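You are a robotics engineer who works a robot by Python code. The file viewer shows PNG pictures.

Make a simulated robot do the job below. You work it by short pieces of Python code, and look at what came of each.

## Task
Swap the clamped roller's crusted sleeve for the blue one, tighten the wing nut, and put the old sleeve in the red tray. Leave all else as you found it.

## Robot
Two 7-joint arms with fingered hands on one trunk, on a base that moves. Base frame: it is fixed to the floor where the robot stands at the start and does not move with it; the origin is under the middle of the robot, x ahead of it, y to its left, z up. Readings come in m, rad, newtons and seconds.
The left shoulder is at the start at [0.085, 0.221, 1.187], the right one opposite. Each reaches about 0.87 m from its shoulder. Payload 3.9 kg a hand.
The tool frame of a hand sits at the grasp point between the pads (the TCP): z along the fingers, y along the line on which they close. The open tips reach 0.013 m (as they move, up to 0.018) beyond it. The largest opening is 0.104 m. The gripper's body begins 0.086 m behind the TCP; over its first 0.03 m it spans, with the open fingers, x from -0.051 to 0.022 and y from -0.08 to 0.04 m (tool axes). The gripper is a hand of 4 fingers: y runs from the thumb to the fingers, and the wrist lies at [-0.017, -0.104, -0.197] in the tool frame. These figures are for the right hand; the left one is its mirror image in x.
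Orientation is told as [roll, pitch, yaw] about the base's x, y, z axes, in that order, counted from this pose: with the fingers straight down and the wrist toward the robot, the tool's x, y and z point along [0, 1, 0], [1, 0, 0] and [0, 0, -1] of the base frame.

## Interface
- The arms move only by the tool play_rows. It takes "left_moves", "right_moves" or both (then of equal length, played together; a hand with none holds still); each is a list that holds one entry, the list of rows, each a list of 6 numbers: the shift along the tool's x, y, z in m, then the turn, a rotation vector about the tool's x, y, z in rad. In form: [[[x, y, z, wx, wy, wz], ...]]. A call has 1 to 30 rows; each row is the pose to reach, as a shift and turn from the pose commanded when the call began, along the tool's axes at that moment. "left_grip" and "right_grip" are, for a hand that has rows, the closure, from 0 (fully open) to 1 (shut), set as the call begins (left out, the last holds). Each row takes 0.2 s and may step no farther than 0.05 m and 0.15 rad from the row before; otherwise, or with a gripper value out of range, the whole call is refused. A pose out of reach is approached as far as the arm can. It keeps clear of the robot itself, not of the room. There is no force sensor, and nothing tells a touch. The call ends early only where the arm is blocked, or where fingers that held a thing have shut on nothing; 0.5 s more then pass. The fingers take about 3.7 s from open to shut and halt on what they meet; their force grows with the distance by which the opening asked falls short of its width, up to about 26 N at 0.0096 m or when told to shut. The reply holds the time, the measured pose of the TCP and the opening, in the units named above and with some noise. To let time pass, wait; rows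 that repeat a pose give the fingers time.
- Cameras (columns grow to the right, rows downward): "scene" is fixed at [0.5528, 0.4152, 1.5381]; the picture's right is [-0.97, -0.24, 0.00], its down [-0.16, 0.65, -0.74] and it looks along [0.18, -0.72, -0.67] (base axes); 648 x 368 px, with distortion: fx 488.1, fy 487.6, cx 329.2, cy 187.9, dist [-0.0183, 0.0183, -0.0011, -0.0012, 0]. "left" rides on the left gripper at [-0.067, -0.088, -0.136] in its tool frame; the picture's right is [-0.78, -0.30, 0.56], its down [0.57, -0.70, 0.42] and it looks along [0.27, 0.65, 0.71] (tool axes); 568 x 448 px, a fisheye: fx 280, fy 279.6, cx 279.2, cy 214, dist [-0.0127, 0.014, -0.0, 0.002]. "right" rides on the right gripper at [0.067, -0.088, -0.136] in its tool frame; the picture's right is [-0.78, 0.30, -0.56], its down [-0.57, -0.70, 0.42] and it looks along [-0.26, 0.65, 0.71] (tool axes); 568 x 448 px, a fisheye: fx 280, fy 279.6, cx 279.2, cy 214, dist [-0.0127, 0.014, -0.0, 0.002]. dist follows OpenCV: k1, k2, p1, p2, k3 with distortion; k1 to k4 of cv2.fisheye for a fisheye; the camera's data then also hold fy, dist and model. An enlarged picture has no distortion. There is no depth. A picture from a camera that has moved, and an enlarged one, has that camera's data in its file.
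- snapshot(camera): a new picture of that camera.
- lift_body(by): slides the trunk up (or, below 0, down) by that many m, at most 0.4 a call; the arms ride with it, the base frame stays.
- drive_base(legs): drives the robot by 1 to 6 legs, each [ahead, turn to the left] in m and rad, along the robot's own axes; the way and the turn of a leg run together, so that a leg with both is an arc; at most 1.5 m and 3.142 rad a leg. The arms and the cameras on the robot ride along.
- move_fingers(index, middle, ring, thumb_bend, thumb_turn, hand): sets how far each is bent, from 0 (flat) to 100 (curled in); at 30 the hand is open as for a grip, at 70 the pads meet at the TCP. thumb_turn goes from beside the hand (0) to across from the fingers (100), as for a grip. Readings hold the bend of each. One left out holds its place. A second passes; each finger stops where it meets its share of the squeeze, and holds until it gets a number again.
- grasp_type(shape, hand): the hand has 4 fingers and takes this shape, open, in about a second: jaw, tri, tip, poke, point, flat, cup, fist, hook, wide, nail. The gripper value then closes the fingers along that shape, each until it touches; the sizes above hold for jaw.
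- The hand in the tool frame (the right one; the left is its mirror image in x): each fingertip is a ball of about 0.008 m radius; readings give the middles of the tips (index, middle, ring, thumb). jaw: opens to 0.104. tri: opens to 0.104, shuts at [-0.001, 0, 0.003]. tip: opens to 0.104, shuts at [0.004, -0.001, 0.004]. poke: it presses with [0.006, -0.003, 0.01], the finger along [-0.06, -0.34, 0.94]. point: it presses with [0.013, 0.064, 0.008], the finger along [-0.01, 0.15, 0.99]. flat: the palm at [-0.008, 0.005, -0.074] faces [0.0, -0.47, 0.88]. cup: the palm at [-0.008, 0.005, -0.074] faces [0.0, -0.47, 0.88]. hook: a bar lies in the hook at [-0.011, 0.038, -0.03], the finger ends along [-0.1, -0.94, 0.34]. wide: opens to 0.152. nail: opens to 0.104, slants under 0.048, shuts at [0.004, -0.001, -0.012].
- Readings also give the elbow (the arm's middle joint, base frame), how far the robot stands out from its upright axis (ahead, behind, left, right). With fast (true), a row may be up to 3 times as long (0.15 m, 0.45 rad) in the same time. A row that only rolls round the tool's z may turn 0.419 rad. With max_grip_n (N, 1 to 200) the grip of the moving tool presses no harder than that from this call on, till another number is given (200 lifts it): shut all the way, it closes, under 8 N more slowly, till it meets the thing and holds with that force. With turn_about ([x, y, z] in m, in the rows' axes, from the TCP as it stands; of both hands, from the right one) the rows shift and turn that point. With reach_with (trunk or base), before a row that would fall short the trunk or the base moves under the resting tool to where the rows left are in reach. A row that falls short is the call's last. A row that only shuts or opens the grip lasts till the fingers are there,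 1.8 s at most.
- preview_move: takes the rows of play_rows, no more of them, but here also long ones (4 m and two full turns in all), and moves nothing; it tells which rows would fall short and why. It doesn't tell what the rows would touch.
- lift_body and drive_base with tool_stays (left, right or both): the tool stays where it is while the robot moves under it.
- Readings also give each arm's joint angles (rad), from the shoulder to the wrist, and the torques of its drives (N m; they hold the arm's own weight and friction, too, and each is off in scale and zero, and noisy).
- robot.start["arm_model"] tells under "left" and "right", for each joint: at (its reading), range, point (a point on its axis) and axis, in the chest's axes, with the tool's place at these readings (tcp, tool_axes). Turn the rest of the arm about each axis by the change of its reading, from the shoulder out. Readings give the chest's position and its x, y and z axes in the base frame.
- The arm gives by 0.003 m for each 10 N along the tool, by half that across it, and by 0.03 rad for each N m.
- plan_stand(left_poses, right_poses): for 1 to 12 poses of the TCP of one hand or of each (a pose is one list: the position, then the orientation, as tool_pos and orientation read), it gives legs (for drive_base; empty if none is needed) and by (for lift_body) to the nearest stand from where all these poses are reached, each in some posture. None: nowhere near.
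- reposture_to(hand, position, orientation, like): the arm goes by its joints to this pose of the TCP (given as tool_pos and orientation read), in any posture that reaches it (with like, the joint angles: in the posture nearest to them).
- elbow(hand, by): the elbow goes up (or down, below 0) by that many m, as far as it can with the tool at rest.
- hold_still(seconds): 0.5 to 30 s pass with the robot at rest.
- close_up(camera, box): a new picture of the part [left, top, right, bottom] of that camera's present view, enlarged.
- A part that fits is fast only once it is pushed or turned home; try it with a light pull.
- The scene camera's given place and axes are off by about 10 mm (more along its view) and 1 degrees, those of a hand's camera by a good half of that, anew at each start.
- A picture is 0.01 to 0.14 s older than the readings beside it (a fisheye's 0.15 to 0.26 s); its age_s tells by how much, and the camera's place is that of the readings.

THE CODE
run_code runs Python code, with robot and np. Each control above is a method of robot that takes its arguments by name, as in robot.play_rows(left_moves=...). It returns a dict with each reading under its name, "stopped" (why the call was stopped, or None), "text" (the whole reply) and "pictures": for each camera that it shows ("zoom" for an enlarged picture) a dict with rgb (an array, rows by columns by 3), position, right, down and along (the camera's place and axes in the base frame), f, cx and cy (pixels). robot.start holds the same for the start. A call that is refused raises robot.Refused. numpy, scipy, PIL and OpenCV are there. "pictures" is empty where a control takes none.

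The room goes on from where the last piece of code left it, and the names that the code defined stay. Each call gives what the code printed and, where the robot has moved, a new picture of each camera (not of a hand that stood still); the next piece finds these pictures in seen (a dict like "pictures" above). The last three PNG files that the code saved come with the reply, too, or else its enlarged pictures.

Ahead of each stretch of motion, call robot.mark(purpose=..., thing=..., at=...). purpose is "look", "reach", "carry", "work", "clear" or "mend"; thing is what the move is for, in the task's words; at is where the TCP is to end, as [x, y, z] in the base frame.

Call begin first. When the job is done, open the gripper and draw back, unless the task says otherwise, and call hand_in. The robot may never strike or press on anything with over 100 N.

Request:
begin()

```text
The code runs in /workdir/runs/start0.
clock: 0.0
left_tool_pos: [0.5859, 0.156, 1.1054]
left_orientation: [0.003, -0.001, -0.002]
left_gripper_width: 0.1034
left_shape: jaw
left_bend: [30.0, 30.0, 30.0, 30.0, 98.0]
left_fingertips: [[-0.0123, 0.0599, 0.0032], [0.0112, 0.0603, 0.0042], [0.0347, 0.0607, -0.0006], [0.0001, -0.0598, 0.0009]]
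left_joint angles: [0.843, 0.665, -0.368, 2.044, 0.668, -1.908, 0.813]
left_joint torques: [16.54, 4.29, 8.7, 2.65, -0.91, 0.71, 0.15]
left_elbow: [0.3091, 0.3564, 1.0606]
right_tool_pos: [0.4909, -0.3567, 1.1452]
right_orientation: [-0.002, 0.0, -0.001]
right_gripper_width: 0.1037
right_shape: jaw
right_bend: [30.0, 30.0, 30.0, 30.0, 98.0]
right_fingertips: [[0.0121, 0.0591, 0.0028], [-0.0108, 0.0595, 0.0034], [-0.0352, 0.0593, -0.0006], [0.0007, -0.0597, 0.0009]]
right_joint angles: [0.038, 1.548, 0.426, 2.236, 1.438, -1.443, 0.67]
right_joint torques: [8.28, 11.72, 7.2, -1.45, -1.19, 0.65, -0.11]
right_elbow: [0.0998, -0.5119, 1.1856]
trunk travel left (down, up): [-0.633, 0.307]
robot x, y, heading: [0.0024, -0.0025, -0.003]
stands out: [0.663, 0.235, 0.434, 0.58]
chest position: [-0.0001, 0.0006, 1.18]
chest axes: [[1.0, 0.0, -0.0002], [0.0, 1.0, 0.0001], [0.0002, -0.0001, 1.0]]
at 0 s; pictures: scene, right, left
```

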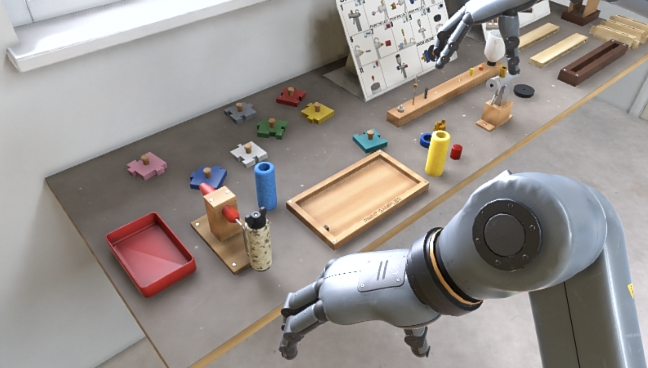

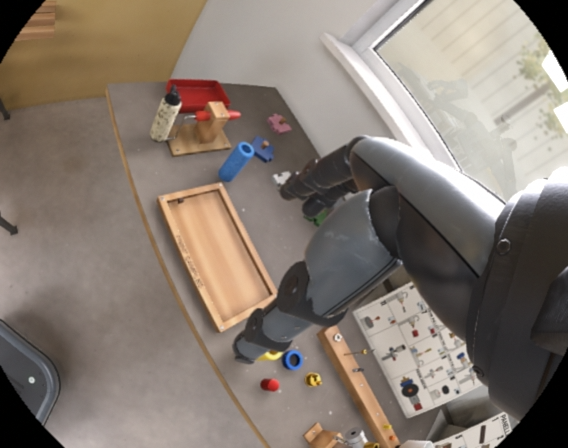

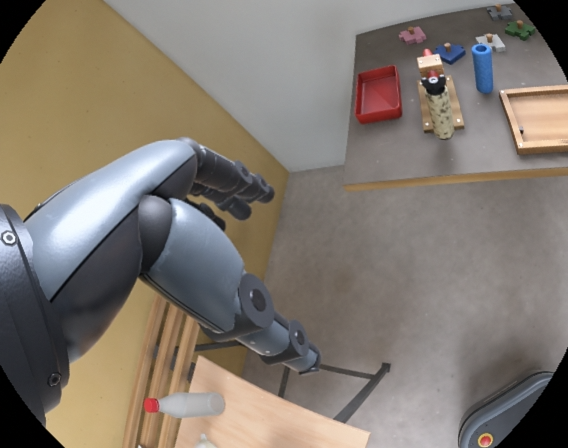

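```python
from PIL import Image
import cv2, json
print(robot.start.keys())
for k,v in robot.start['pictures'].items():
    print(k,{a:(b if a!='rgb' else b.shape) for a,b in v.items()})
print(robot.start['arm_model'])
def save(p,name):
    Image.fromarray(p['rgb'] if isinstance(p,dict) else p).save(name)
r=robot.close_up(camera='scene',box=[180,170,310,280]); z1=r['pictures']['zoom']; save(z1,'a.png'); print({a:(b if a!='rgb' else b.shape) for a,b in z1.items()})
r=robot.close_up(camera='left',box=[390,35,510,150]); z2=r['pictures']['zoom']; save(z2,'b.png')
r=robot.close_up(camera='right',box=[140,70,270,190]); z3=r['pictures']['zoom']; save(z3,'c.png')
```

```text
dict_keys(['stopped', 'text', 'clock', 'left_tool_pos', 'left_orientation', 'left_gripper_width', 'left_shape', 'left_bend', 'left_fingertips', 'left_joint angles', 'left_joint torques', 'left_elbow', 'right_tool_pos', 'right_orientation', 'right_gripper_width', 'right_shape', 'right_bend', 'right_fingertips', 'right_joint angles', 'right_joint torques', 'right_elbow', 'trunk travel left (down, up)', 'robot x, y, heading', 'stands out', 'chest position', 'chest axes', 'pictures', 'arm_model'])
scene {'position': array([0.5528, 0.4152, 1.5381]), 'right': array([-0.9711, -0.2386,  0.    ]), 'down': array([-0.1607,  0.6543, -0.739 ]), 'along': array([ 0.1763, -0.7177, -0.6737]), 'f': 488.1, 'cx': 329.2, 'cy': 187.9, 'fy': 487.6, 'dist': array([-0.0183,  0.0183, -0.0011, -0.0012,  0.    ]), 'model': 'radial', 'age_s': 0.063, 'rgb': (368, 648, 3)}
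right {'position': array([ 0.4019, -0.2895,  1.2835]), 'right': array([ 0.2972, -0.7757,  0.5567]), 'down': array([-0.7011, -0.5731, -0.4243]), 'along': array([ 0.6481, -0.2641, -0.7142]), 'f': 280.0, 'cx': 279.2, 'cy': 214.0, 'fy': 279.6, 'dist': array([-0.0127,  0.014 , -0.    ,  0.002 ]), 'model': 'fisheye', 'age_s': 0.212, 'rgb': (448, 568, 3)}
left {'position': array([0.4973, 0.0885, 1.2418]), 'right': array([-0.2974, -0.7752, -0.5573]), 'down': array([-0.7016,  0.5734, -0.4232]), 'along': array([ 0.6476,  0.2652, -0.7143]), 'f': 280.0, 'cx': 279.2, 'cy': 214.0, 'fy': 279.6, 'dist': array([-0.0127,  0.014 , -0.    ,  0.002 ]), 'model': 'fisheye', 'age_s': 0.217, 'rgb': (448, 568, 3)}
{'left': {'at': [0.84247, 0.66514, -0.36809, 2.04448, 0.66864, -1.9073, 0.81367], 'range': [[-1.15192, 2.96706], [-0.40143, 2.56563], [-2.56563, 2.56563], [0.03491, 2.51327], [-2.86234, 2.86234], [-2.00713, 2.00713], [-3.00197, 3.00197]], 'point': [[0.0698, 0.1536, 0.0001], [0.0851, 0.2211, 0.0066], [0.1456, 0.2666, -0.0357], [0.3081, 0.3579, -0.1202], [0.3712, 0.2902, -0.0552], [0.4811, 0.1736, 0.1232], [0.5141, 0.1736, 0.0792]], 'axis': [[0.0, -0.9554, -0.2954], [0.6656, -0.2205, 0.713], [-0.6971, -0.5248, 0.4884], [0.0092, -0.6877, -0.7259], [-0.3199, 0.6858, -0.6537], [-0.5802, -0.6873, -0.4371], [-0.6014, -0.0004, 0.7989]], 'slides': [False, False, False, False, False, False, False], 'tcp': [0.5854, 0.1569, -0.0734], 'tool_axes': [[-0.0008, 1.0, -0.0001], [1.0, 0.0008, -0.0005], [-0.0005, -0.0001, -1.0]]}, 'right': {'at': [0.0391, 1.54758, 0.42638, 2.23524, 1.43763, -1.44356, 0.67108], 'range': [[-1.15192, 2.96706], [-0.40143, 2.56563], [-2.56563, 2.56563], [0.03491, 2.51327], [-2.86234, 2.86234], [-2.00713, 2.00713], [-3.00197, 3.00197]], 'point': [[0.0698, -0.1535, 0.0001], [0.0706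, -0.223, 0.0001], [0.0717, -0.3097, -0.0019], [0.1008, -0.512, 0.0068], [0.1935, -0.4681, 0.0544], [0.3855, -0.3733, 0.1624], [0.4186, -0.3733, 0.1184]], 'axis': [[0.0, -0.9553, 0.2956], [-0.9992, -0.0115, -0.0375], [0.0124, -0.9997, -0.023], [-0.4471, -0.0261, 0.8941], [0.6964, 0.6171, 0.3663], [0.497, -0.7829, 0.3742], [0.6018, 0.0004, -0.7986]], 'slides': [False, False, False, False, False, False, False], 'tcp': [0.49, -0.3564, -0.0342], 'tool_axes': [[-0.0005, 1.0, 0.0], [1.0, 0.0005, 0.0], [0.0, 0.0, -1.0]]}}
{'position': array([0.5528, 0.4152, 1.5381]), 'right': array([-0.9711, -0.2386,  0.    ]), 'down': array([-0.1607,  0.6543, -0.739 ]), 'along': array([ 0.1763, -0.7177, -0.6737]), 'f': 1645.7, 'cx': 608.0, 'cy': 60.4, 'age_s': 0.063, 'rgb': (372, 648, 3)}
at 0 s; pictures: a.png, b.png, c.png
```

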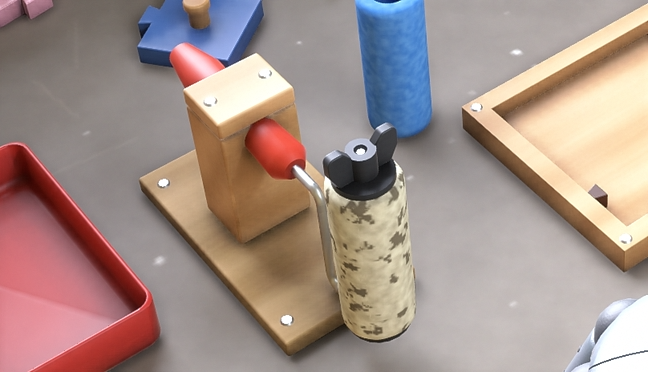

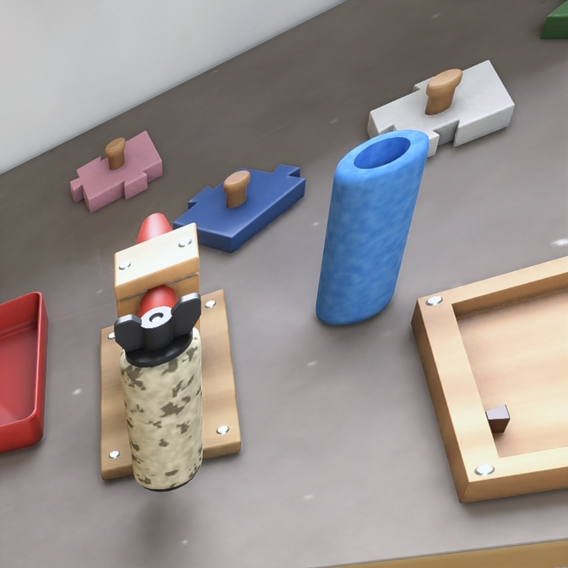

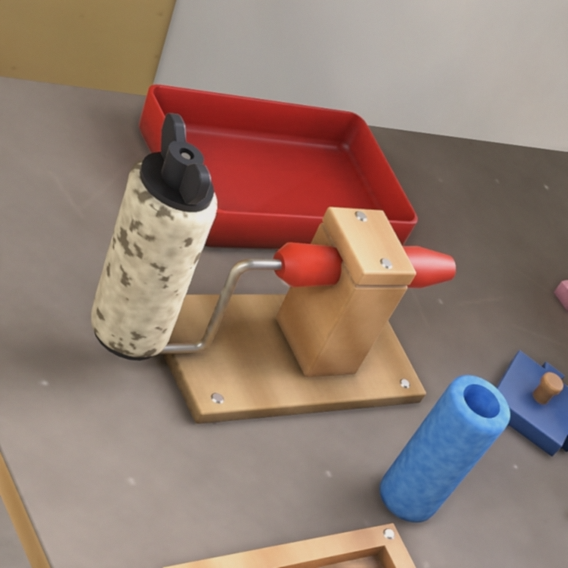

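```python
def zoom(cam,box,name):
    p=robot.close_up(camera=cam,box=box)['pictures']['zoom']; save(p,name); return p
n1=zoom('scene',[230,195,290,235],'a.png')
n2=zoom('left',[412,62,458,108],'b.png')
n3=zoom('right',[146,80,196,130],'c.png')
for p in (n1,n2,n3): print({a:(b if a!='rgb' else b.shape) for a,b in p.items()})
```

```text
{'position': array([0.5528, 0.4152, 1.5381]), 'right': array([-0.9711, -0.2386,  0.    ]), 'down': array([-0.1607,  0.6543, -0.739 ]), 'along': array([ 0.1763, -0.7177, -0.6737]), 'f': 4533.3, 'cx': 966.5, 'cy': -66.3, 'age_s': 0.063, 'rgb': (372, 648, 3)}
{'position': array([0.4973, 0.0885, 1.2418]), 'right': array([-0.2974, -0.7752, -0.5573]), 'down': array([-0.7016,  0.5734, -0.4232]), 'along': array([ 0.6476,  0.2652, -0.7143]), 'f': 1864.9, 'cx': -1016.4, 'cy': 1364.2, 'age_s': 0.217, 'rgb': (568, 568, 3)}
{'position': array([ 0.4019, -0.2895,  1.2835]), 'right': array([ 0.2972, -0.7757,  0.5567]), 'down': array([-0.7011, -0.5731, -0.4243]), 'along': array([ 0.6481, -0.2641, -0.7142]), 'f': 2118.9, 'cx': 1220.0, 'cy': 1227.9, 'age_s': 0.212, 'rgb': (568, 568, 3)}
at 0 s; pictures: a.png, b.png, c.png
```

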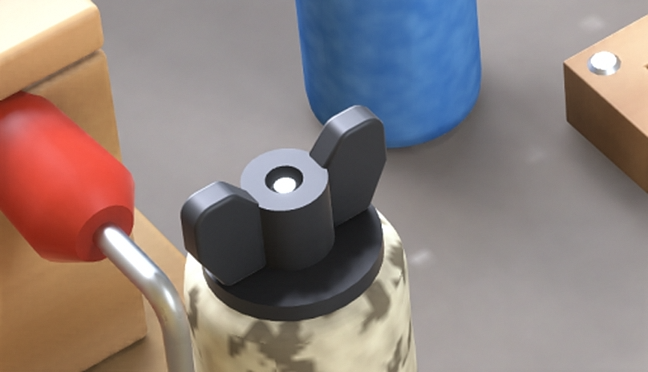

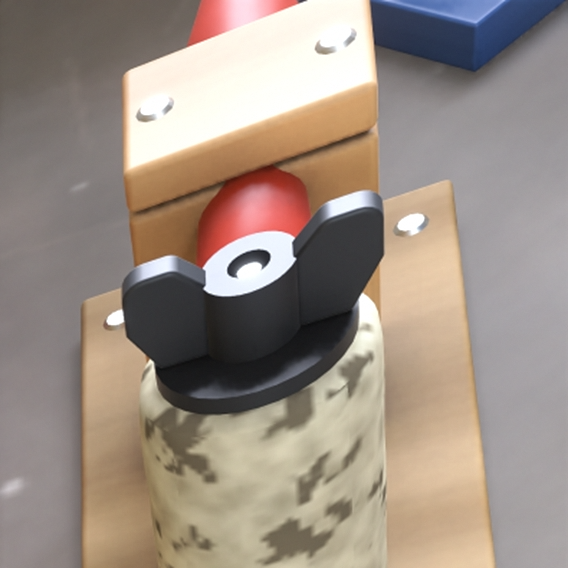

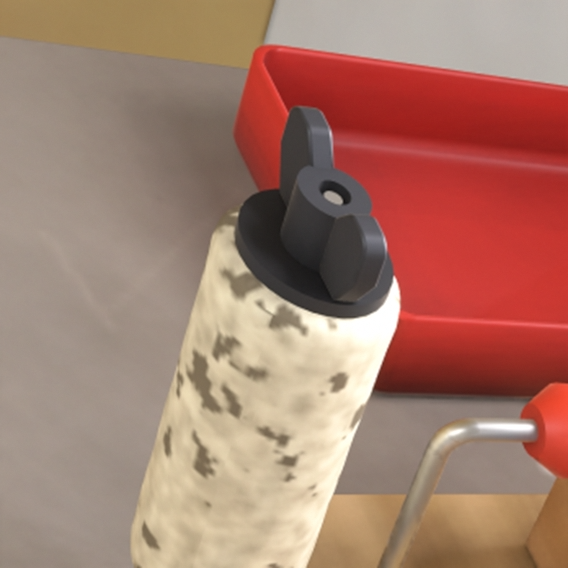

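```python
from scipy.spatial.transform import Rotation as Rot
from scipy.optimize import least_squares
def Rc(p): return np.array([p['right'],p['down'],p['along']]).T
def ray(p,uv):
    uv=np.array(uv,float)
    K=np.array([[p['f'],0,p['cx']],[0,p.get('fy',p['f']),p['cy']],[0,0,1.]])
    if p.get('model')=='fisheye':
        n=cv2.fisheye.undistortPoints(uv.reshape(1,1,2),K,np.array(p['dist'],float)).ravel()
    elif p.get('model')=='radial':
        n=cv2.undistortPoints(uv.reshape(1,1,2),K,np.array(p['dist'],float)).ravel()
    else: n=np.array([(uv[0]-p['cx'])/p['f'],(uv[1]-p['cy'])/p['f']])
    d=Rc(p)@np.array([n[0],n[1],1]); return np.array(p['position'],float),d/np.linalg.norm(d)
def proj(p,X):
    X=np.atleast_2d(np.array(X,float)); c=(X-np.array(p['position']))@Rc(p)
    K=np.array([[p['f'],0,p['cx']],[0,p.get('fy',p['f']),p['cy']],[0,0,1.]])
    if p.get('model')=='fisheye':
        r=np.hypot(c[:,0],c[:,1]); th=np.arctan2(r,c[:,2]); k=p['dist']
        td=th*(1+k[0]*th**2+k[1]*th**4+k[2]*th**6+k[3]*th**8)
        n=c[:,:2]*(td/np.maximum(r,1e-12))[:,None]
        return n*[K[0,0],K[1,1]]+[K[0,2],K[1,2]]
    if p.get('model')=='radial':
        return cv2.projectPoints(c.reshape(-1,1,3),np.zeros(3),np.zeros(3),K,np.array(p['dist'],float))[0].reshape(-1,2)
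    return c[:,:2]/c[:,2:]*p['f']+[p['cx'],p['cy']]
def tri(obs,verbose=True,name=''):
    A=np.zeros((3,3));b=np.zeros(3);R=[ray(p,uv) for p,uv in obs]
    for o,d in R:
        M=np.eye(3)-np.outer(d,d);A+=M;b+=M@o
    X=np.linalg.solve(A,b)
    if verbose: print(name,X.round(4),[round(1000*np.linalg.norm(np.cross(X-o,d)),1) for o,d in R])
    return X
def onz(p,uv,z):
    o,d=ray(p,uv); return o+d*(z-o[2])/d[2]
np.set_printoptions(suppress=True,precision=4,linewidth=160)
S=robot.start['pictures']
pts={
'nut_top':[(n1,(284.5,179)),(n2,(249,264)),(n3,(335,192))],
'blk1':[(z1,(210,101)),(n2,(155,106)),(z3,(361,215))],
'blk2':[(z1,(264,73)),(n2,(336,39)),(z3,(386,263))],
'base_nearR':[(z2,(223,430)),(z3,(217,398))],
'base_farR':[(n2,(412,223)),(z3,(404,383))],
'base_nearL':[(z1,(287,320)),(z2,(114,454))],
'base_farL':[(z1,(163,183)),(z2,(111,336))],
'frame_far':[(z1,(477,107)),(z2,(434,300)),(z3,(388,533))],
'frame_near':[(z1,(626,238)),(z2,(485,470))],
'blue_top':[(S['scene'],(264.5,167)),(z2,(383,152)),(z3,(481,401))],
'wingL':[(n1,(204,193)),(n2,(153,266)),(n3,(308,114))],
'wingR':[(n1,(353,115)),(n2,(352,201)),(n3,(371,232))],
'blueknob':[(S['scene'],(207.5,171)),(z2,(236,178)),(z3,(551,382))],
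}
for k,o in pts.items(): tri(o,name=k)
```

```text
nut_top [ 0.8144 -0.1299  0.9338] [np.float64(3.8), np.float64(2.4), np.float64(2.4)]
blk1 [ 0.9321 -0.1911  0.8826] [np.float64(5.6), np.float64(3.5), np.float64(4.0)]
blk2 [ 0.9109 -0.2204  0.8825] [np.float64(6.0), np.float64(3.9), np.float64(3.8)]
base_nearR [ 0.8272 -0.1835  0.7818] [np.float64(0.7), np.float64(0.7)]
base_farR [ 0.9377 -0.2638  0.7847] [np.float64(0.3), np.float64(0.3)]
base_nearL [ 0.883  -0.136   0.7674] [np.float64(2.5), np.float64(2.5)]
base_farL [ 1.0038 -0.2224  0.7648] [np.float64(3.0), np.float64(3.0)]
frame_far [ 0.8156 -0.3149  0.7892] [np.float64(5.5), np.float64(4.7), np.float64(2.1)]
frame_near [ 0.7035 -0.2489  0.7639] [np.float64(3.0), np.float64(3.0)]
blue_top [ 0.866  -0.312   0.8806] [np.float64(5.7), np.float64(4.7), np.float64(2.8)]
wingL [ 0.8235 -0.1168  0.9403] [np.float64(4.8), np.float64(2.8), np.float64(3.6)]
wingR [ 0.805  -0.1435  0.9396] [np.float64(4.0), np.float64(2.4), np.float64(2.6)]
blueknob [ 1.0257 -0.3522  0.8032] [np.float64(6.6), np.float64(4.6), np.float64(4.8)]
at 0 s; pictures: none, as the robot has not moved
```

```python
f1=zoom('scene',[265,260,455,368],'a.png')
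f2=zoom('scene',[400,0,560,100],'b.png')
f3=zoom('scene',[280,110,480,255],'c.png')
```

```text
at 0 s; pictures: a.png, b.png, c.png
```

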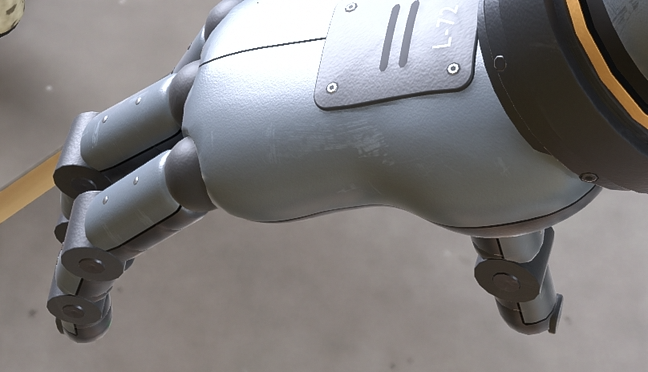

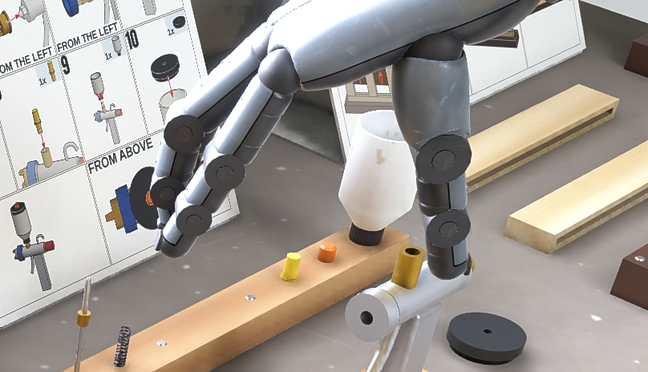

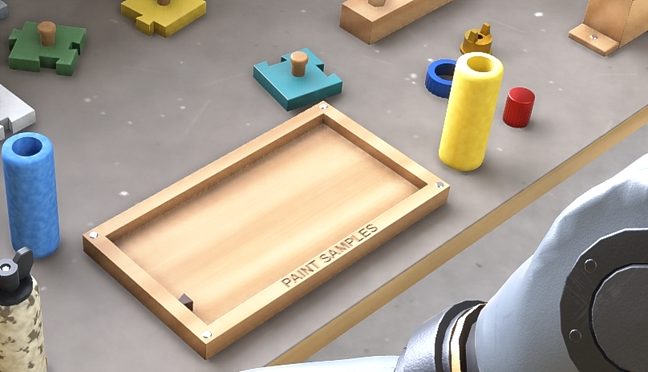

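```python
g1=zoom('right',[215,150,395,380],'a.png')
g2=zoom('left',[160,150,390,380],'b.png')
g3=zoom('right',[140,170,320,350],'c.png')
```

```text
at 0 s; pictures: a.png, b.png, c.png
```

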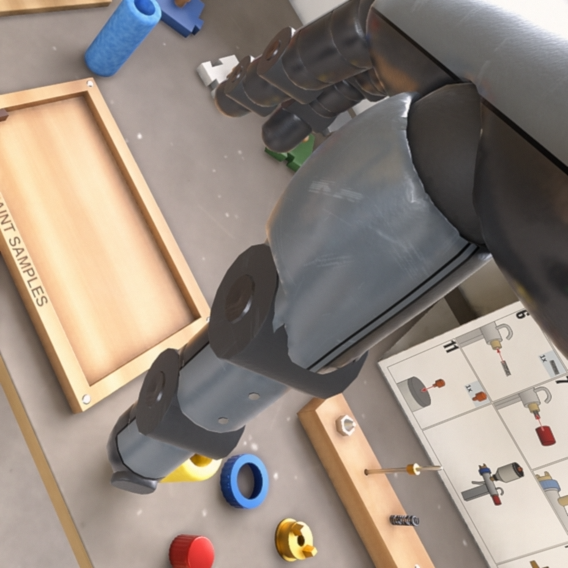

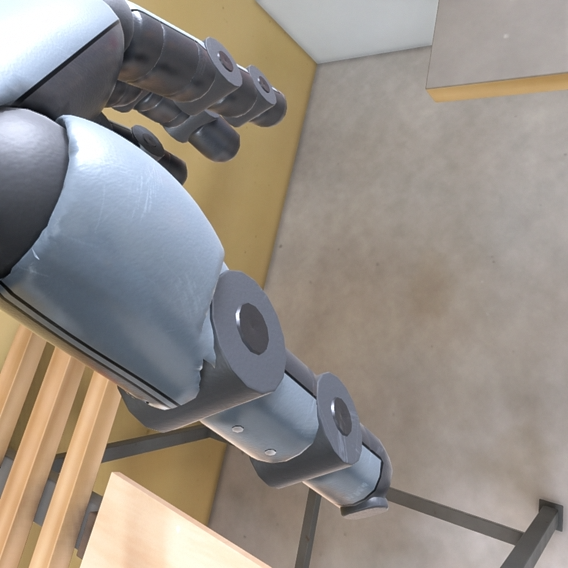

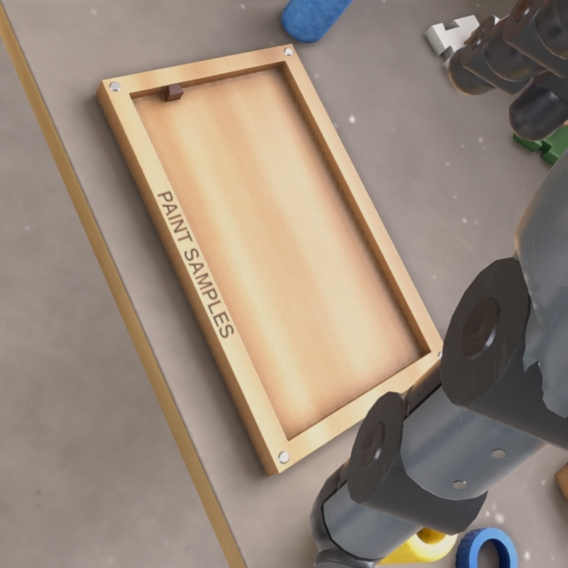

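```python
R0=np.array([[0,1,0],[1,0,0],[0,0,-1.]]).T
def Rori(o): return Rot.from_euler('xyz',o).as_matrix()@R0
def oriR(R): return Rot.from_matrix(R@R0.T).as_euler('xyz')
def tips(st,h): return np.array(st[h+'_tool_pos'])+np.array(st[h+'_fingertips'])@Rori(st[h+'_orientation']).T
def sphere_outline(p,c,r,n=40):
    o=np.array(p['position']);d=c-o;L=np.linalg.norm(d);d/=L
    a=np.cross(d,[0.3,0.2,1]);a/=np.linalg.norm(a);b=np.cross(d,a)
    t=np.linspace(0,2*np.pi,n); return proj(p,c-d*r*r/L+np.sqrt(r*r-(r*r/L)**2)*(np.outer(np.cos(t),a)+np.outer(np.sin(t),b)))
def poly(im,uv,col=(255,0,0),th=1):
    cv2.polylines(im,[np.round(uv*16).astype(np.int32).reshape(-1,1,2)],False,col,th,cv2.LINE_AA,4)
def overlay_tips(p,st,hands=('left','right'),im=None):
    if im is None: im=p['rgb'].copy()
    for h in hands:
        for c in tips(st,h):
            if (c-p['position'])@p['along']>0.02: poly(im,sphere_outline(p,c,0.008))
    return im
st=robot.start
save(np.vstack([overlay_tips(f1,st),overlay_tips(f2,st)]),'a.png')
save(overlay_tips(g1,st,['right']),'b.png'); save(overlay_tips(g2,st,['left']),'c.png')
```

```text
at 0 s; pictures: a.png, b.png, c.png
```

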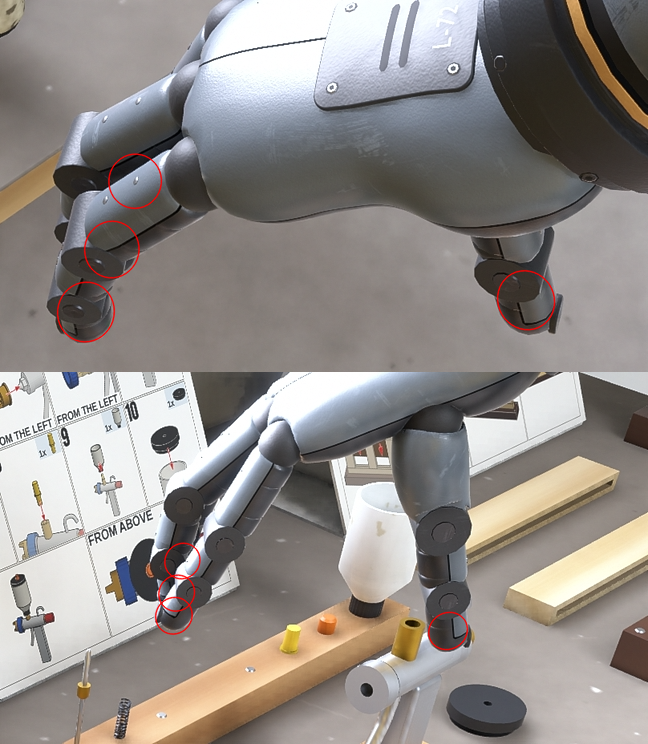

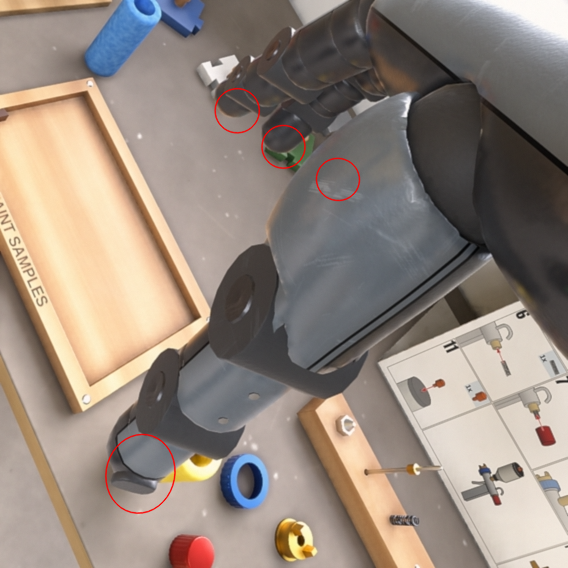

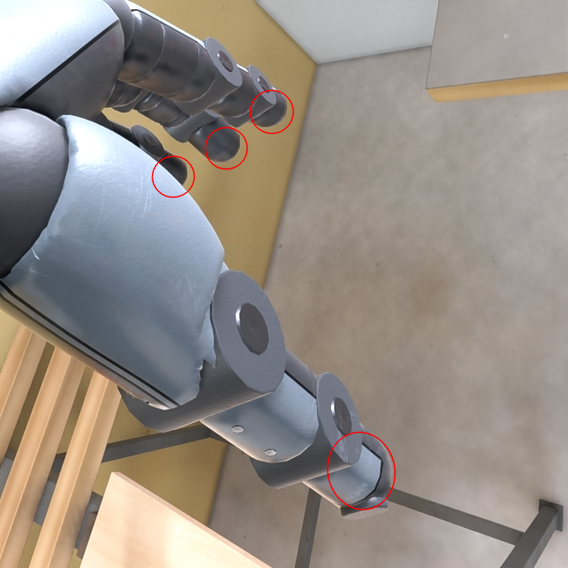

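```python
t1=zoom('scene',[30,130,300,368],'a.png')
t2=zoom('left',[335,15,515,195],'b.png')
t3=zoom('right',[95,30,305,240],'c.png')
```

```text
at 0 s; pictures: a.png, b.png, c.png
```

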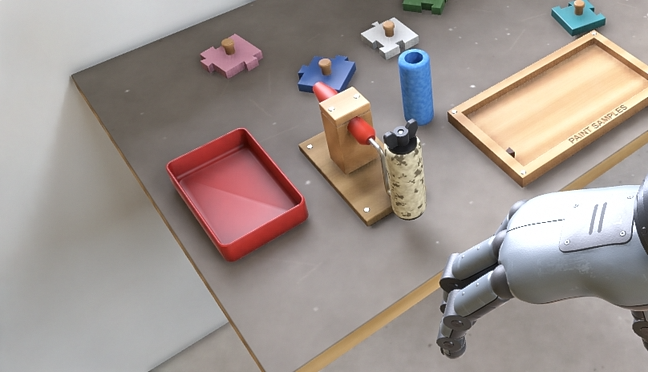

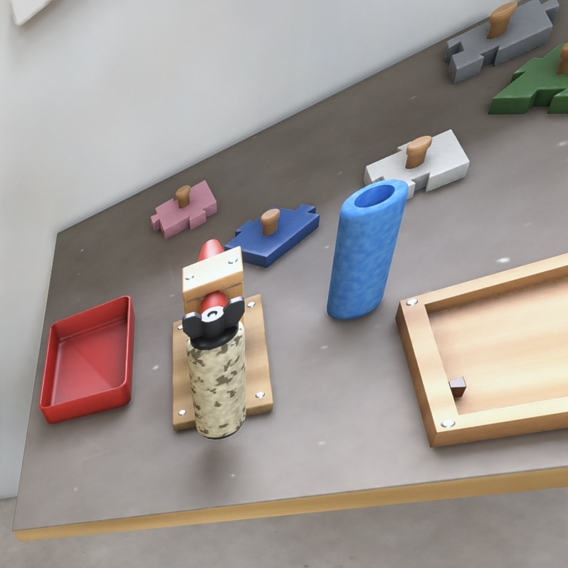

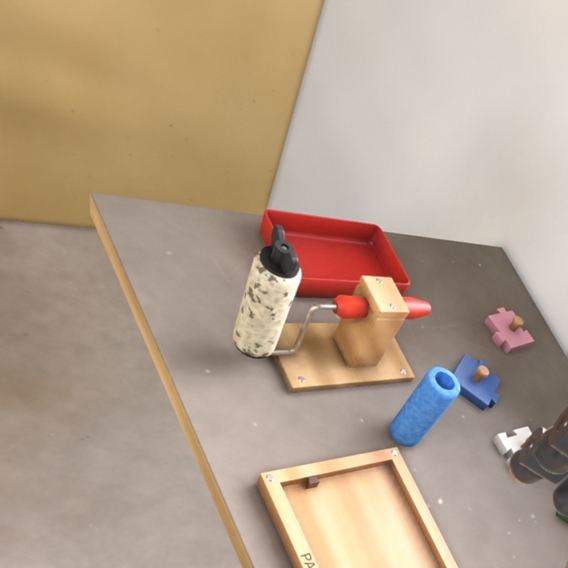

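```python
b1=zoom('scene',[220,155,320,215],'a.png')
b2=zoom('left',[455,38,515,98],'b.png')
b3=zoom('right',[208,133,264,189],'c.png')
```

```text
at 0 s; pictures: a.png, b.png, c.png
```

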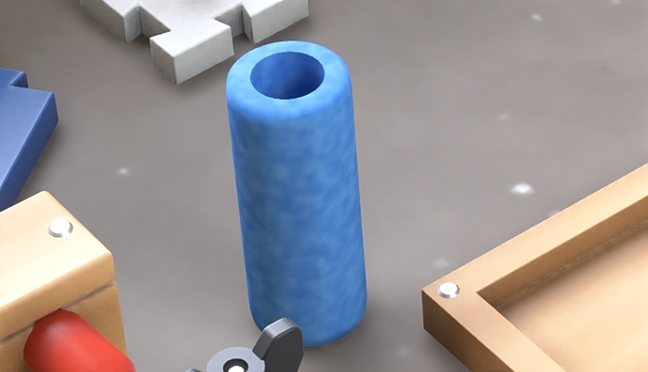

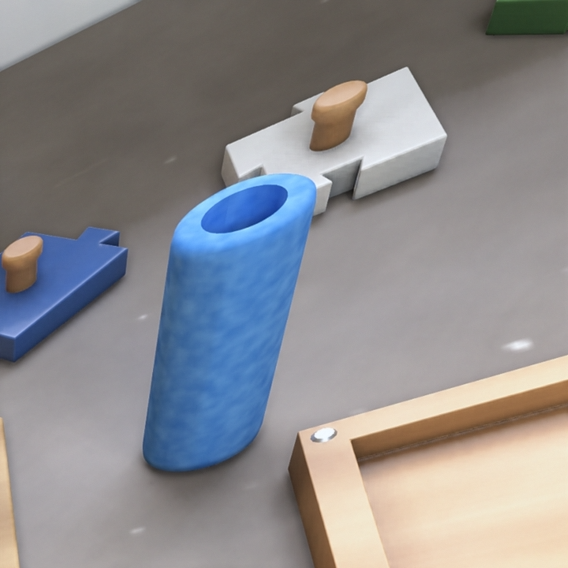

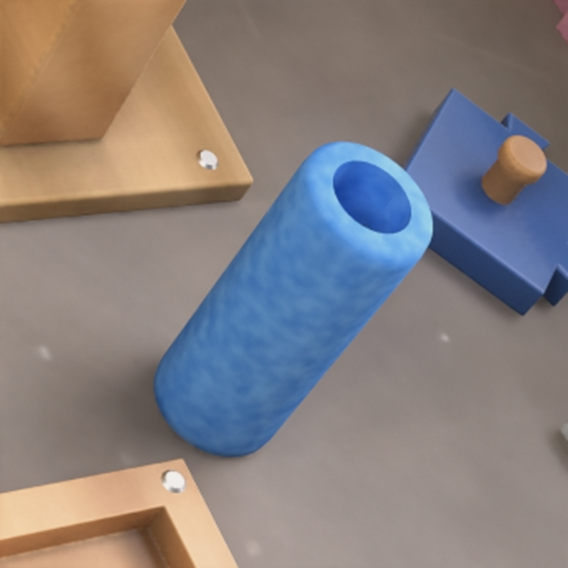

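```python
for p in (z1,n1,f1,f2,f3,t1,b1,S['scene']): p['cam']='scene'
for p in (z2,n2,g2,t2,b2,S['left']): p['cam']='left'
for p in (z3,n3,g1,g3,t3,b3,S['right']): p['cam']='right'
def zoom(cam,box,name=None):
    p=robot.close_up(camera=cam,box=[float(x) for x in box])['pictures']['zoom']; p['cam']=cam
    if name: save(p,name)
    return p
CAL={c:np.zeros(6) for c in ('scene','left','right')}
def cal(p,C=None):
    c=(C or CAL)[p['cam']]; R=Rc(p); q=dict(p)
    q['position']=np.array(p['position'])+R@c[:3]; R2=R@Rot.from_rotvec(c[3:]).as_matrix()
    q['right'],q['down'],q['along']=R2.T; return q
pts={
'nut_top':[(n1,(284.5,179)),(n2,(249,264)),(n3,(335,192))],
'blk1':[(z1,(210,101)),(n2,(155,106)),(z3,(361,215))],
'blk2':[(b1,(61,228)),(n2,(336,39)),(z3,(386,263))],
'base_nearR':[(z2,(223,430)),(z3,(217,398))],
'base_farR':[(n2,(412,223)),(b3,(207,159))],
'base_nearL':[(z1,(287,320)),(z2,(114,454))],
'base_farL':[(z1,(163,183)),(z2,(112,336))],
'frame_far':[(b1,(448,290)),(b2,(323,434)),(b3,(174,481))],
'frame_near':[(z1,(626,238)),(z2,(485,470)),(g3,(115,87))],
'frame_nearR':[(f3,(441,185)),(g3,(284,457))],
'blue_top':[(b1,(287.5,75.5)),(b2,(244.5,208.5)),(b3,(372.5,197))],
'wingL':[(n1,(204,193)),(n2,(153,266)),(n3,(308,114))],
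'wingR':[(n1,(353,115)),(n2,(352,201)),(n3,(371,232))],
'blueknob':[(t1,(325,62)),(b2,(23,249)),(b3,(523,157))],
'pinkknob':[(t1,(228,43)),(z2,(116,145)),(t3,(519,321))],
'whiteknob':[(t1,(388,23.5)),(b2,(340,97))],
'speck1':[(b1,(521,188)),(b2,(517,345)),(g3,(352,119))],
'speck2':[(b1,(123,171)),(b2,(143,317)),(b3,(444,338))],
'speck3':[(z1,(159,261)),(z2,(77,392))],
'speck4':[(b2,(137,531)),(b3,(44,353))],
'cornerN':[(t2,(13,531)),(t3,(92,194))],
'cornerF':[(t1,(71,75)),(t2,(57,233)),(t3,(502,246))],
'redcap':[(f3,(520,94)),(g1,(194,554))],
'bluering':[(f3,(444,71)),(g1,(246,481))],
}
known=[(f1,(85,316),tips(st,'left')[2]),(f1,(526,307),tips(st,'left')[3]),
 (f2,(175,240),tips(st,'right')[0]),(f2,(447,261),tips(st,'right')[3]),
 (g1,(236,95),tips(st,'right')[0]),(g1,(283,131),tips(st,'right')[1]),(g1,(141,448),tips(st,'right')[3]),
 (g2,(266,106),tips(st,'left')[0]),(g2,(220,141),tips(st,'left')[1]),(g2,(167,172),tips(st,'left')[2]),(g2,(359,467),tips(st,'left')[3])]
for p,uv,X in known: print(proj(p,X),uv)
groups=[['speck1','speck2','speck3','speck4','cornerN','cornerF'],['blk1','blk2'],['base_nearR','base_farR','base_nearL','base_farL'],['frame_far','frame_near','frame_nearR'],['blueknob','pinkknob','whiteknob']]
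def ares(p,uv,X,C,d0=None):
    c=C[p['cam']];R=Rc(p)
    o=np.array(p['position'])+R@c[:3]
    d=R@Rot.from_rotvec(c[3:]).as_matrix()@np.linalg.solve(R,ray(p,uv)[1] if d0 is None else d0)
    v=X-o;L=np.linalg.norm(v);return np.cross(d,v/L),L
def BA(pts,known,groups,verbose=True):
    names=list(pts);X0=np.array([tri([(cal(p),uv) for p,uv in pts[k]],False) for k in names])
    D={k:[ray(p,uv)[1] for p,uv in pts[k]] for k in names}
    def unpack(x): return {c:x[6*i:6*i+6] for i,c in enumerate(CAL)},dict(zip(names,x[18:].reshape(-1,3)))
    def f(x):
        C,P=unpack(x);r=[]
        r.append(C['scene']/np.array([.006,.006,.01,.01,.01,.01]))
        for c in('left','right'): r.append(C[c]/np.array([.0035,.0035,.005,.006,.006,.006]))
        for k in names:
            for (p,uv),d0 in zip(pts[k],D[k]):
                e,L=ares(p,uv,P[k],C,d0);r.append(e/np.hypot(0.001,0.0005/L))
        for p,uv,X in known:
            e,L=ares(p,uv,X,C);r.append(e*L/0.0012)
        for g in groups:
            z=np.array([P[k][2] for k in g]);r.append((z-z.mean())/0.0005)
        return np.concatenate(r)
    s=least_squares(f,np.r_[np.concatenate(list(CAL.values())),X0.ravel()],loss='soft_l1',x_scale=0.001)
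    C,P=unpack(s.x)
    if verbose:
        cov=np.linalg.inv(s.jac.T@s.jac);sd=np.sqrt(np.diag(cov))
        for i,c in enumerate(C): print(c,C[c],sd[6*i:6*i+6])
        for i,k in enumerate(names): print(k,P[k],sd[18+3*i:21+3*i],[round(float(1000*np.linalg.norm(e)*L),1) for e,L in (ares(p,uv,P[k],C) for p,uv in pts[k])])
        print([round(float(1000*np.linalg.norm(e)*L),1) for e,L in (ares(p,uv,X,C) for p,uv,X in known)])
    return C,P
CAL,P=BA(pts,known,groups)
```

```text
[[ 85.4875 311.3553]] (85, 316)
[[525.4819 299.5965]] (526, 307)
[[173.3753 243.2839]] (175, 240)
[[447.5016 258.4991]] (447, 261)
[[236.7041 110.3045]] (236, 95)
[[282.8935 146.2967]] (283, 131)
[[140.185  472.1487]] (141, 448)
[[271.3542 111.4505]] (266, 106)
[[225.9032 147.8037]] (220, 141)
[[173.0152 176.1815]] (167, 172)
[[360.588 469.301]] (359, 467)
scene [-0.0083 -0.0048  0.0046 -0.0097  0.0142 -0.0107] [0.0025 0.0026 0.0028 0.0035 0.0039 0.0028]
left [ 0.0011  0.0005  0.0029 -0.0057  0.0021 -0.0084] [0.001  0.0008 0.0013 0.003  0.0034 0.0025]
right [ 0.0013  0.006  -0.0017  0.005  -0.0043  0.0072] [0.001  0.0012 0.0017 0.0033 0.0038 0.0024]
nut_top [ 0.8118 -0.1281  0.9328] [0.0021 0.0012 0.0019] [0.3, 0.2, 0.1]
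blk1 [ 0.9282 -0.1887  0.8815] [0.003  0.0016 0.0023] [0.2, 0.1, 0.2]
blk2 [ 0.9068 -0.2179  0.8815] [0.0028 0.0016 0.0023] [0.1, 0.1, 0.1]
base_nearR [ 0.8279 -0.1823  0.7799] [0.0028 0.0016 0.0029] [0.1, 0.1]
base_farR [ 0.9419 -0.2637  0.7799] [0.0036 0.002  0.003 ] [0.1, 0.1]
base_nearL [ 0.8693 -0.1253  0.7799] [0.0031 0.0016 0.003 ] [0.3, 0.2]
base_farL [ 0.9832 -0.2061  0.7799] [0.0039 0.0021 0.003 ] [0.3, 0.2]
frame_far [ 0.813  -0.3136  0.7872] [0.0028 0.0019 0.0028] [0.8, 0.2, 0.2]
frame_near [ 0.693  -0.2287  0.7872] [0.0021 0.0015 0.0027] [0.4, 0.1, 0.3]
frame_nearR [ 0.5313 -0.4557  0.7872] [0.0019 0.0023 0.0028] [3.0, 0.8]
blue_top [ 0.8645 -0.3107  0.8777] [0.0027 0.0018 0.0024] [0.3, 0.1, 0.3]
wingL [ 0.8203 -0.1149  0.9397] [0.0022 0.0012 0.0019] [1.5, 0.3, 0.8]
wingR [ 0.8026 -0.1418  0.9384] [0.002  0.0012 0.0018] [0.5, 0.1, 0.3]
blueknob [ 1.0216 -0.3503  0.8011] [0.0042 0.0026 0.0033] [0.8, 0.3, 0.5]
pinkknob [ 1.1822 -0.3572  0.8009] [0.0056 0.003  0.0033] [1.5, 0.2, 0.4]
whiteknob [ 0.9648 -0.4609  0.801 ] [0.0039 0.0035 0.0034] [0.8, 0.5]
speck1 [ 0.8095 -0.3927  0.7664] [0.0029 0.0025 0.0033] [0.8, 0.1, 0.3]
speck2 [ 0.9569 -0.3635  0.7665] [0.0039 0.0026 0.0033] [0.3, 0.2, 0.1]
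speck3 [ 0.9659 -0.1575  0.7664] [0.0039 0.0018 0.0033] [0.1, 0.1]
speck4 [ 0.842  -0.2609  0.7665] [0.0031 0.0019 0.0033] [0.1, 0.2]
cornerN [0.8809 0.1043 0.7663] [0.0035 0.0016 0.0033] [0.5, 0.9]
cornerF [ 1.3982 -0.2628  0.7665] [0.0079 0.003  0.0034] [0.0, 0.4, 0.4]
redcap [ 0.4659 -0.5871  0.8011] [0.0019 0.0052 0.0063] [2.1, 0.5]
bluering [ 0.5389 -0.6343  0.7783] [0.0028 0.007  0.0084] [3.3, 0.8]
[0.2, 0.2, 1.0, 1.1, 0.8, 0.9, 0.4, 0.5, 0.7, 0.4, 1.5]
at 0 s; pictures: none, as the robot has not moved
```

```python
def circ(c,r,z=None,n=60):
    t=np.linspace(0,2*np.pi,n);z=c[2] if z is None else z
    return np.c_[c[0]+r*np.cos(t),c[1]+r*np.sin(t),np.full(n,z)]
N=P['nut_top'];B=P['blue_top']
ims=[]
for p in (n1,n2,n3):
    q=cal(p);im=p['rgb'].copy()
    poly(im,proj(q,circ(N,0.0085)));poly(im,proj(q,circ(N,0.0035)))
    poly(im,proj(q,circ(N,0.0085,N[2]-0.016)),(0,255,0))
    poly(im,proj(q,circ(N,0.0175,N[2]-0.016)),(0,255,0));poly(im,proj(q,circ(N,0.0175,N[2]-0.020)),(0,255,255))
    poly(im,proj(q,circ(N,0.021,N[2]-0.026)),(255,0,255))
    poly(im,proj(q,circ(N,0.021,N[2]-0.126)),(255,0,255))
    ims.append(im)
save(ims[0],'a.png');save(np.hstack(ims[1:]),'b.png')
ims=[]
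for p in (b1,b2,b3):
    q=cal(p);im=p['rgb'].copy()
    poly(im,proj(q,circ(B,0.0125)));poly(im,proj(q,circ(B,0.021,B[2]-0.004)),(0,255,0));poly(im,proj(q,circ(B,0.021,B[2]-0.106)),(0,255,0))
    ims.append(im)
save(np.hstack([np.pad(ims[0],((0,568-372),(0,0),(0,0))),ims[1],ims[2]]),'c.png')
for uv in [(166,163),(243,126),(306,204),(224,253)]: print(onz(cal(t1),uv,0.766+0.035))
for uv in [(50,325),(131,295),(128,385),(38,409)]: print(onz(cal(t2),uv,0.766+0.035))
for uv in [(379,225),(411,284),(265,208)]: print(onz(cal(t3),uv,0.766+0.035))
```

```text
[ 1.1363 -0.1171  0.801 ]
[ 1.074  -0.2017  0.801 ]
[ 0.9354 -0.1003  0.801 ]
[ 0.9956 -0.0112  0.801 ]
[ 1.1371 -0.1117  0.801 ]
[ 1.0705 -0.2005  0.801 ]
[ 0.9359 -0.1063  0.801 ]
[ 1.0028 -0.0158  0.801 ]
[ 1.1355 -0.1131  0.801 ]
[ 1.0733 -0.2002  0.801 ]
[ 1.0029 -0.0162  0.801 ]
at 0 s; pictures: a.png, b.png, c.png
```

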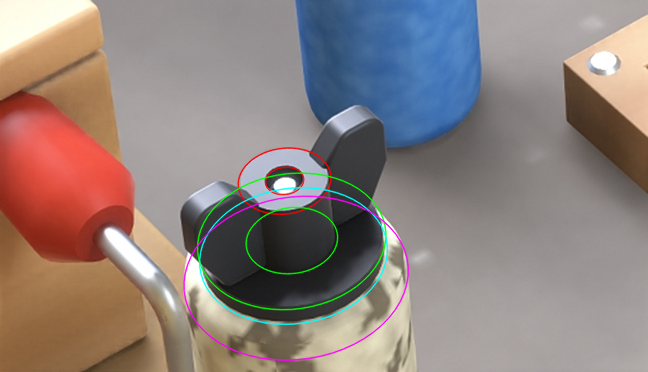

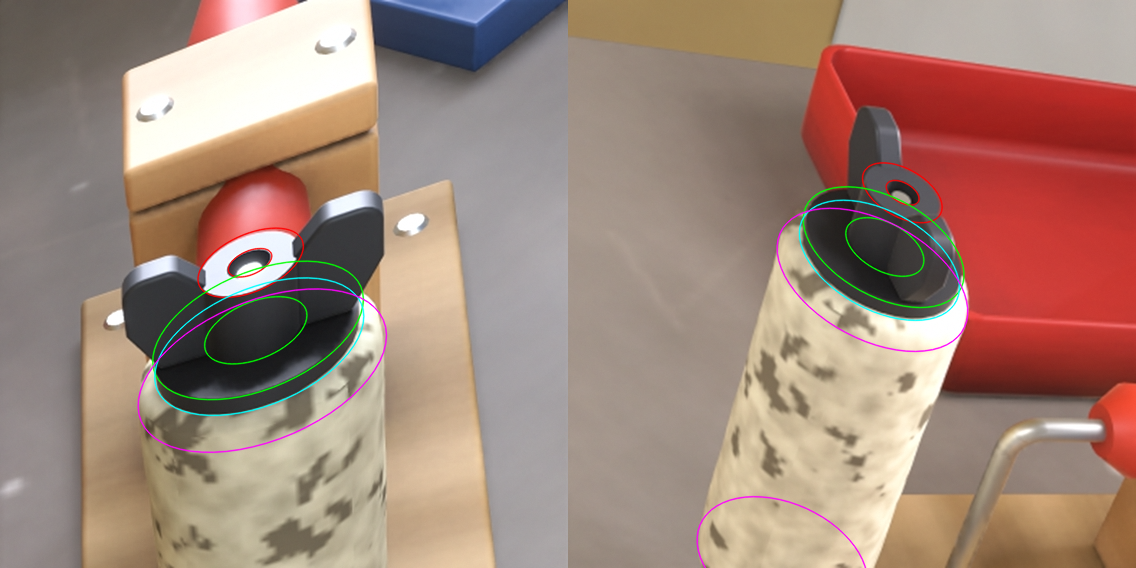

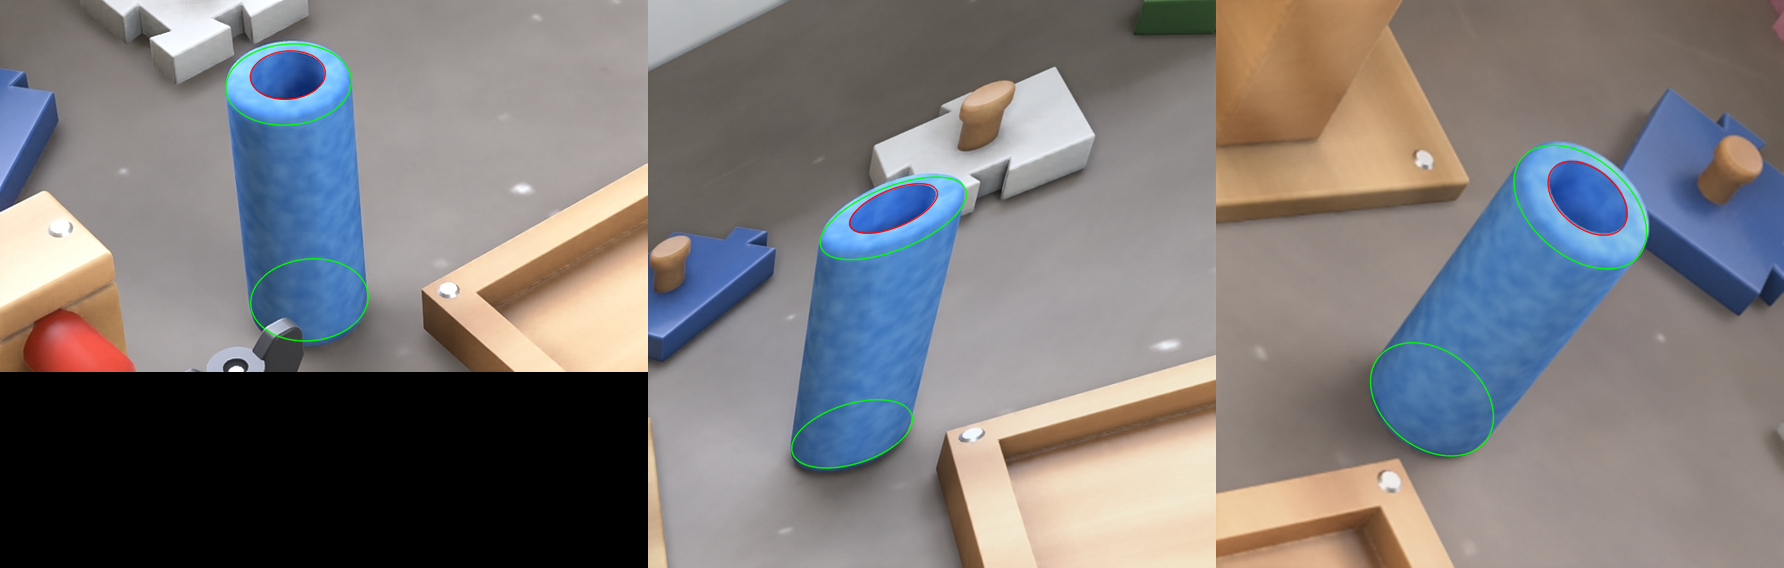

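```python
AM=robot.start['arm_model']
def fk(h,q,full=False):
    m=AM[h];R=np.eye(3);t=np.zeros(3);ps=[];axs=[]
    for i in range(7):
        a=np.array(m['axis'][i]);a=a/np.linalg.norm(a);p=np.array(m['point'][i])
        ps.append(R@p+t);axs.append(R@a)
        Ri=Rot.from_rotvec(a*(q[i]-m['at'][i])).as_matrix()
        t=R@(p-Ri@p)+t;R=R@Ri
    X=R@np.array(m['tcp'])+t;T=R@np.array(m['tool_axes']).T
    if not full: return X,T
    J=np.array([np.r_[np.cross(a,X-p),a] for p,a in zip(ps,axs)]).T
    return X,T,np.array(ps),J
def ik(h,q,X,T,it=30,null=0.02):
    q=np.array(q,float);rg=np.array(AM[h]['range']);mid=rg.mean(1);w=(rg[:,1]-rg[:,0])/2
    for k in range(it):
        x,t,ps,J=fk(h,q,True);e=np.r_[X-x,Rot.from_matrix(T@t.T).as_rotvec()]
        Jp=J.T@np.linalg.inv(J@J.T+1e-5*np.eye(6))
        dq=Jp@e+((np.eye(7)-Jp@J)@(-((q-mid)/w)**5)*null*5 if k<3 else 0)
        q=np.clip(q+dq*min(1,0.3/np.abs(dq).max()),rg[:,0]+.02,rg[:,1]-.02)
        if np.linalg.norm(e)<1e-4 and k>3:break
    return q,np.linalg.norm(e)
def Ry(yaw): return Rori([0,0,yaw])
def rel_rows(p0,Rr,poses): return [list(map(float,np.r_[Rr.T@(np.array(p)-p0),Rot.from_matrix(Rr.T@R).as_rotvec()])) for p,R in poses]
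for uv in [(462,430),(480,400),(545,372)]: print('base',onz(cal(S['left']),uv,0.3),onz(cal(S['left']),uv,0.2))
for uv in [(0,320),(57,370),(58,395)]: print('base',onz(cal(S['right']),uv,0.3),onz(cal(S['right']),uv,0.2))
p0=np.array(st['right_tool_pos']);Rr=Rori(st['right_orientation'])
r=robot.preview_move(right_moves=[rel_rows(p0,Rr,[([0.55,-0.1,0.93],Ry(np.radians(a))) for a in (-30,-60,-90,-60,-30,0,30,60,90,120,150)])])
print(r['text']); print({k:v for k,v in r.items() if k!='text'})
```

```text
base [0.2303 0.1686 0.3   ] [0.2017 0.1771 0.2   ]
base [0.2906 0.083  0.3   ] [0.2685 0.0824 0.2   ]
base [ 0.2488 -0.1271  0.3   ] [ 0.2223 -0.1501  0.2   ]
base [0.25  0.059 0.3  ] [0.235  0.0949 0.2   ]
base [ 0.2347 -0.1826  0.3   ] [ 0.2182 -0.1713  0.2   ]
base [ 0.1646 -0.221   0.3   ] [ 0.1409 -0.2137  0.2   ]
every row is in reach
right fingertips at the last pose, as now bent (base frame): [[0.492, -0.08, 0.928], [0.502, -0.06, 0.927], [0.515, -0.04, 0.931], [0.601, -0.129, 0.93]]
{'stopped': None, 'every row is in reach': '', 'right fingertips at the last pose, as now bent (base frame)': [[0.492, -0.08, 0.928], [0.502, -0.06, 0.927], [0.515, -0.04, 0.931], [0.601, -0.129, 0.93]], 'pictures': {}}
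at 0 s; pictures: scene
```

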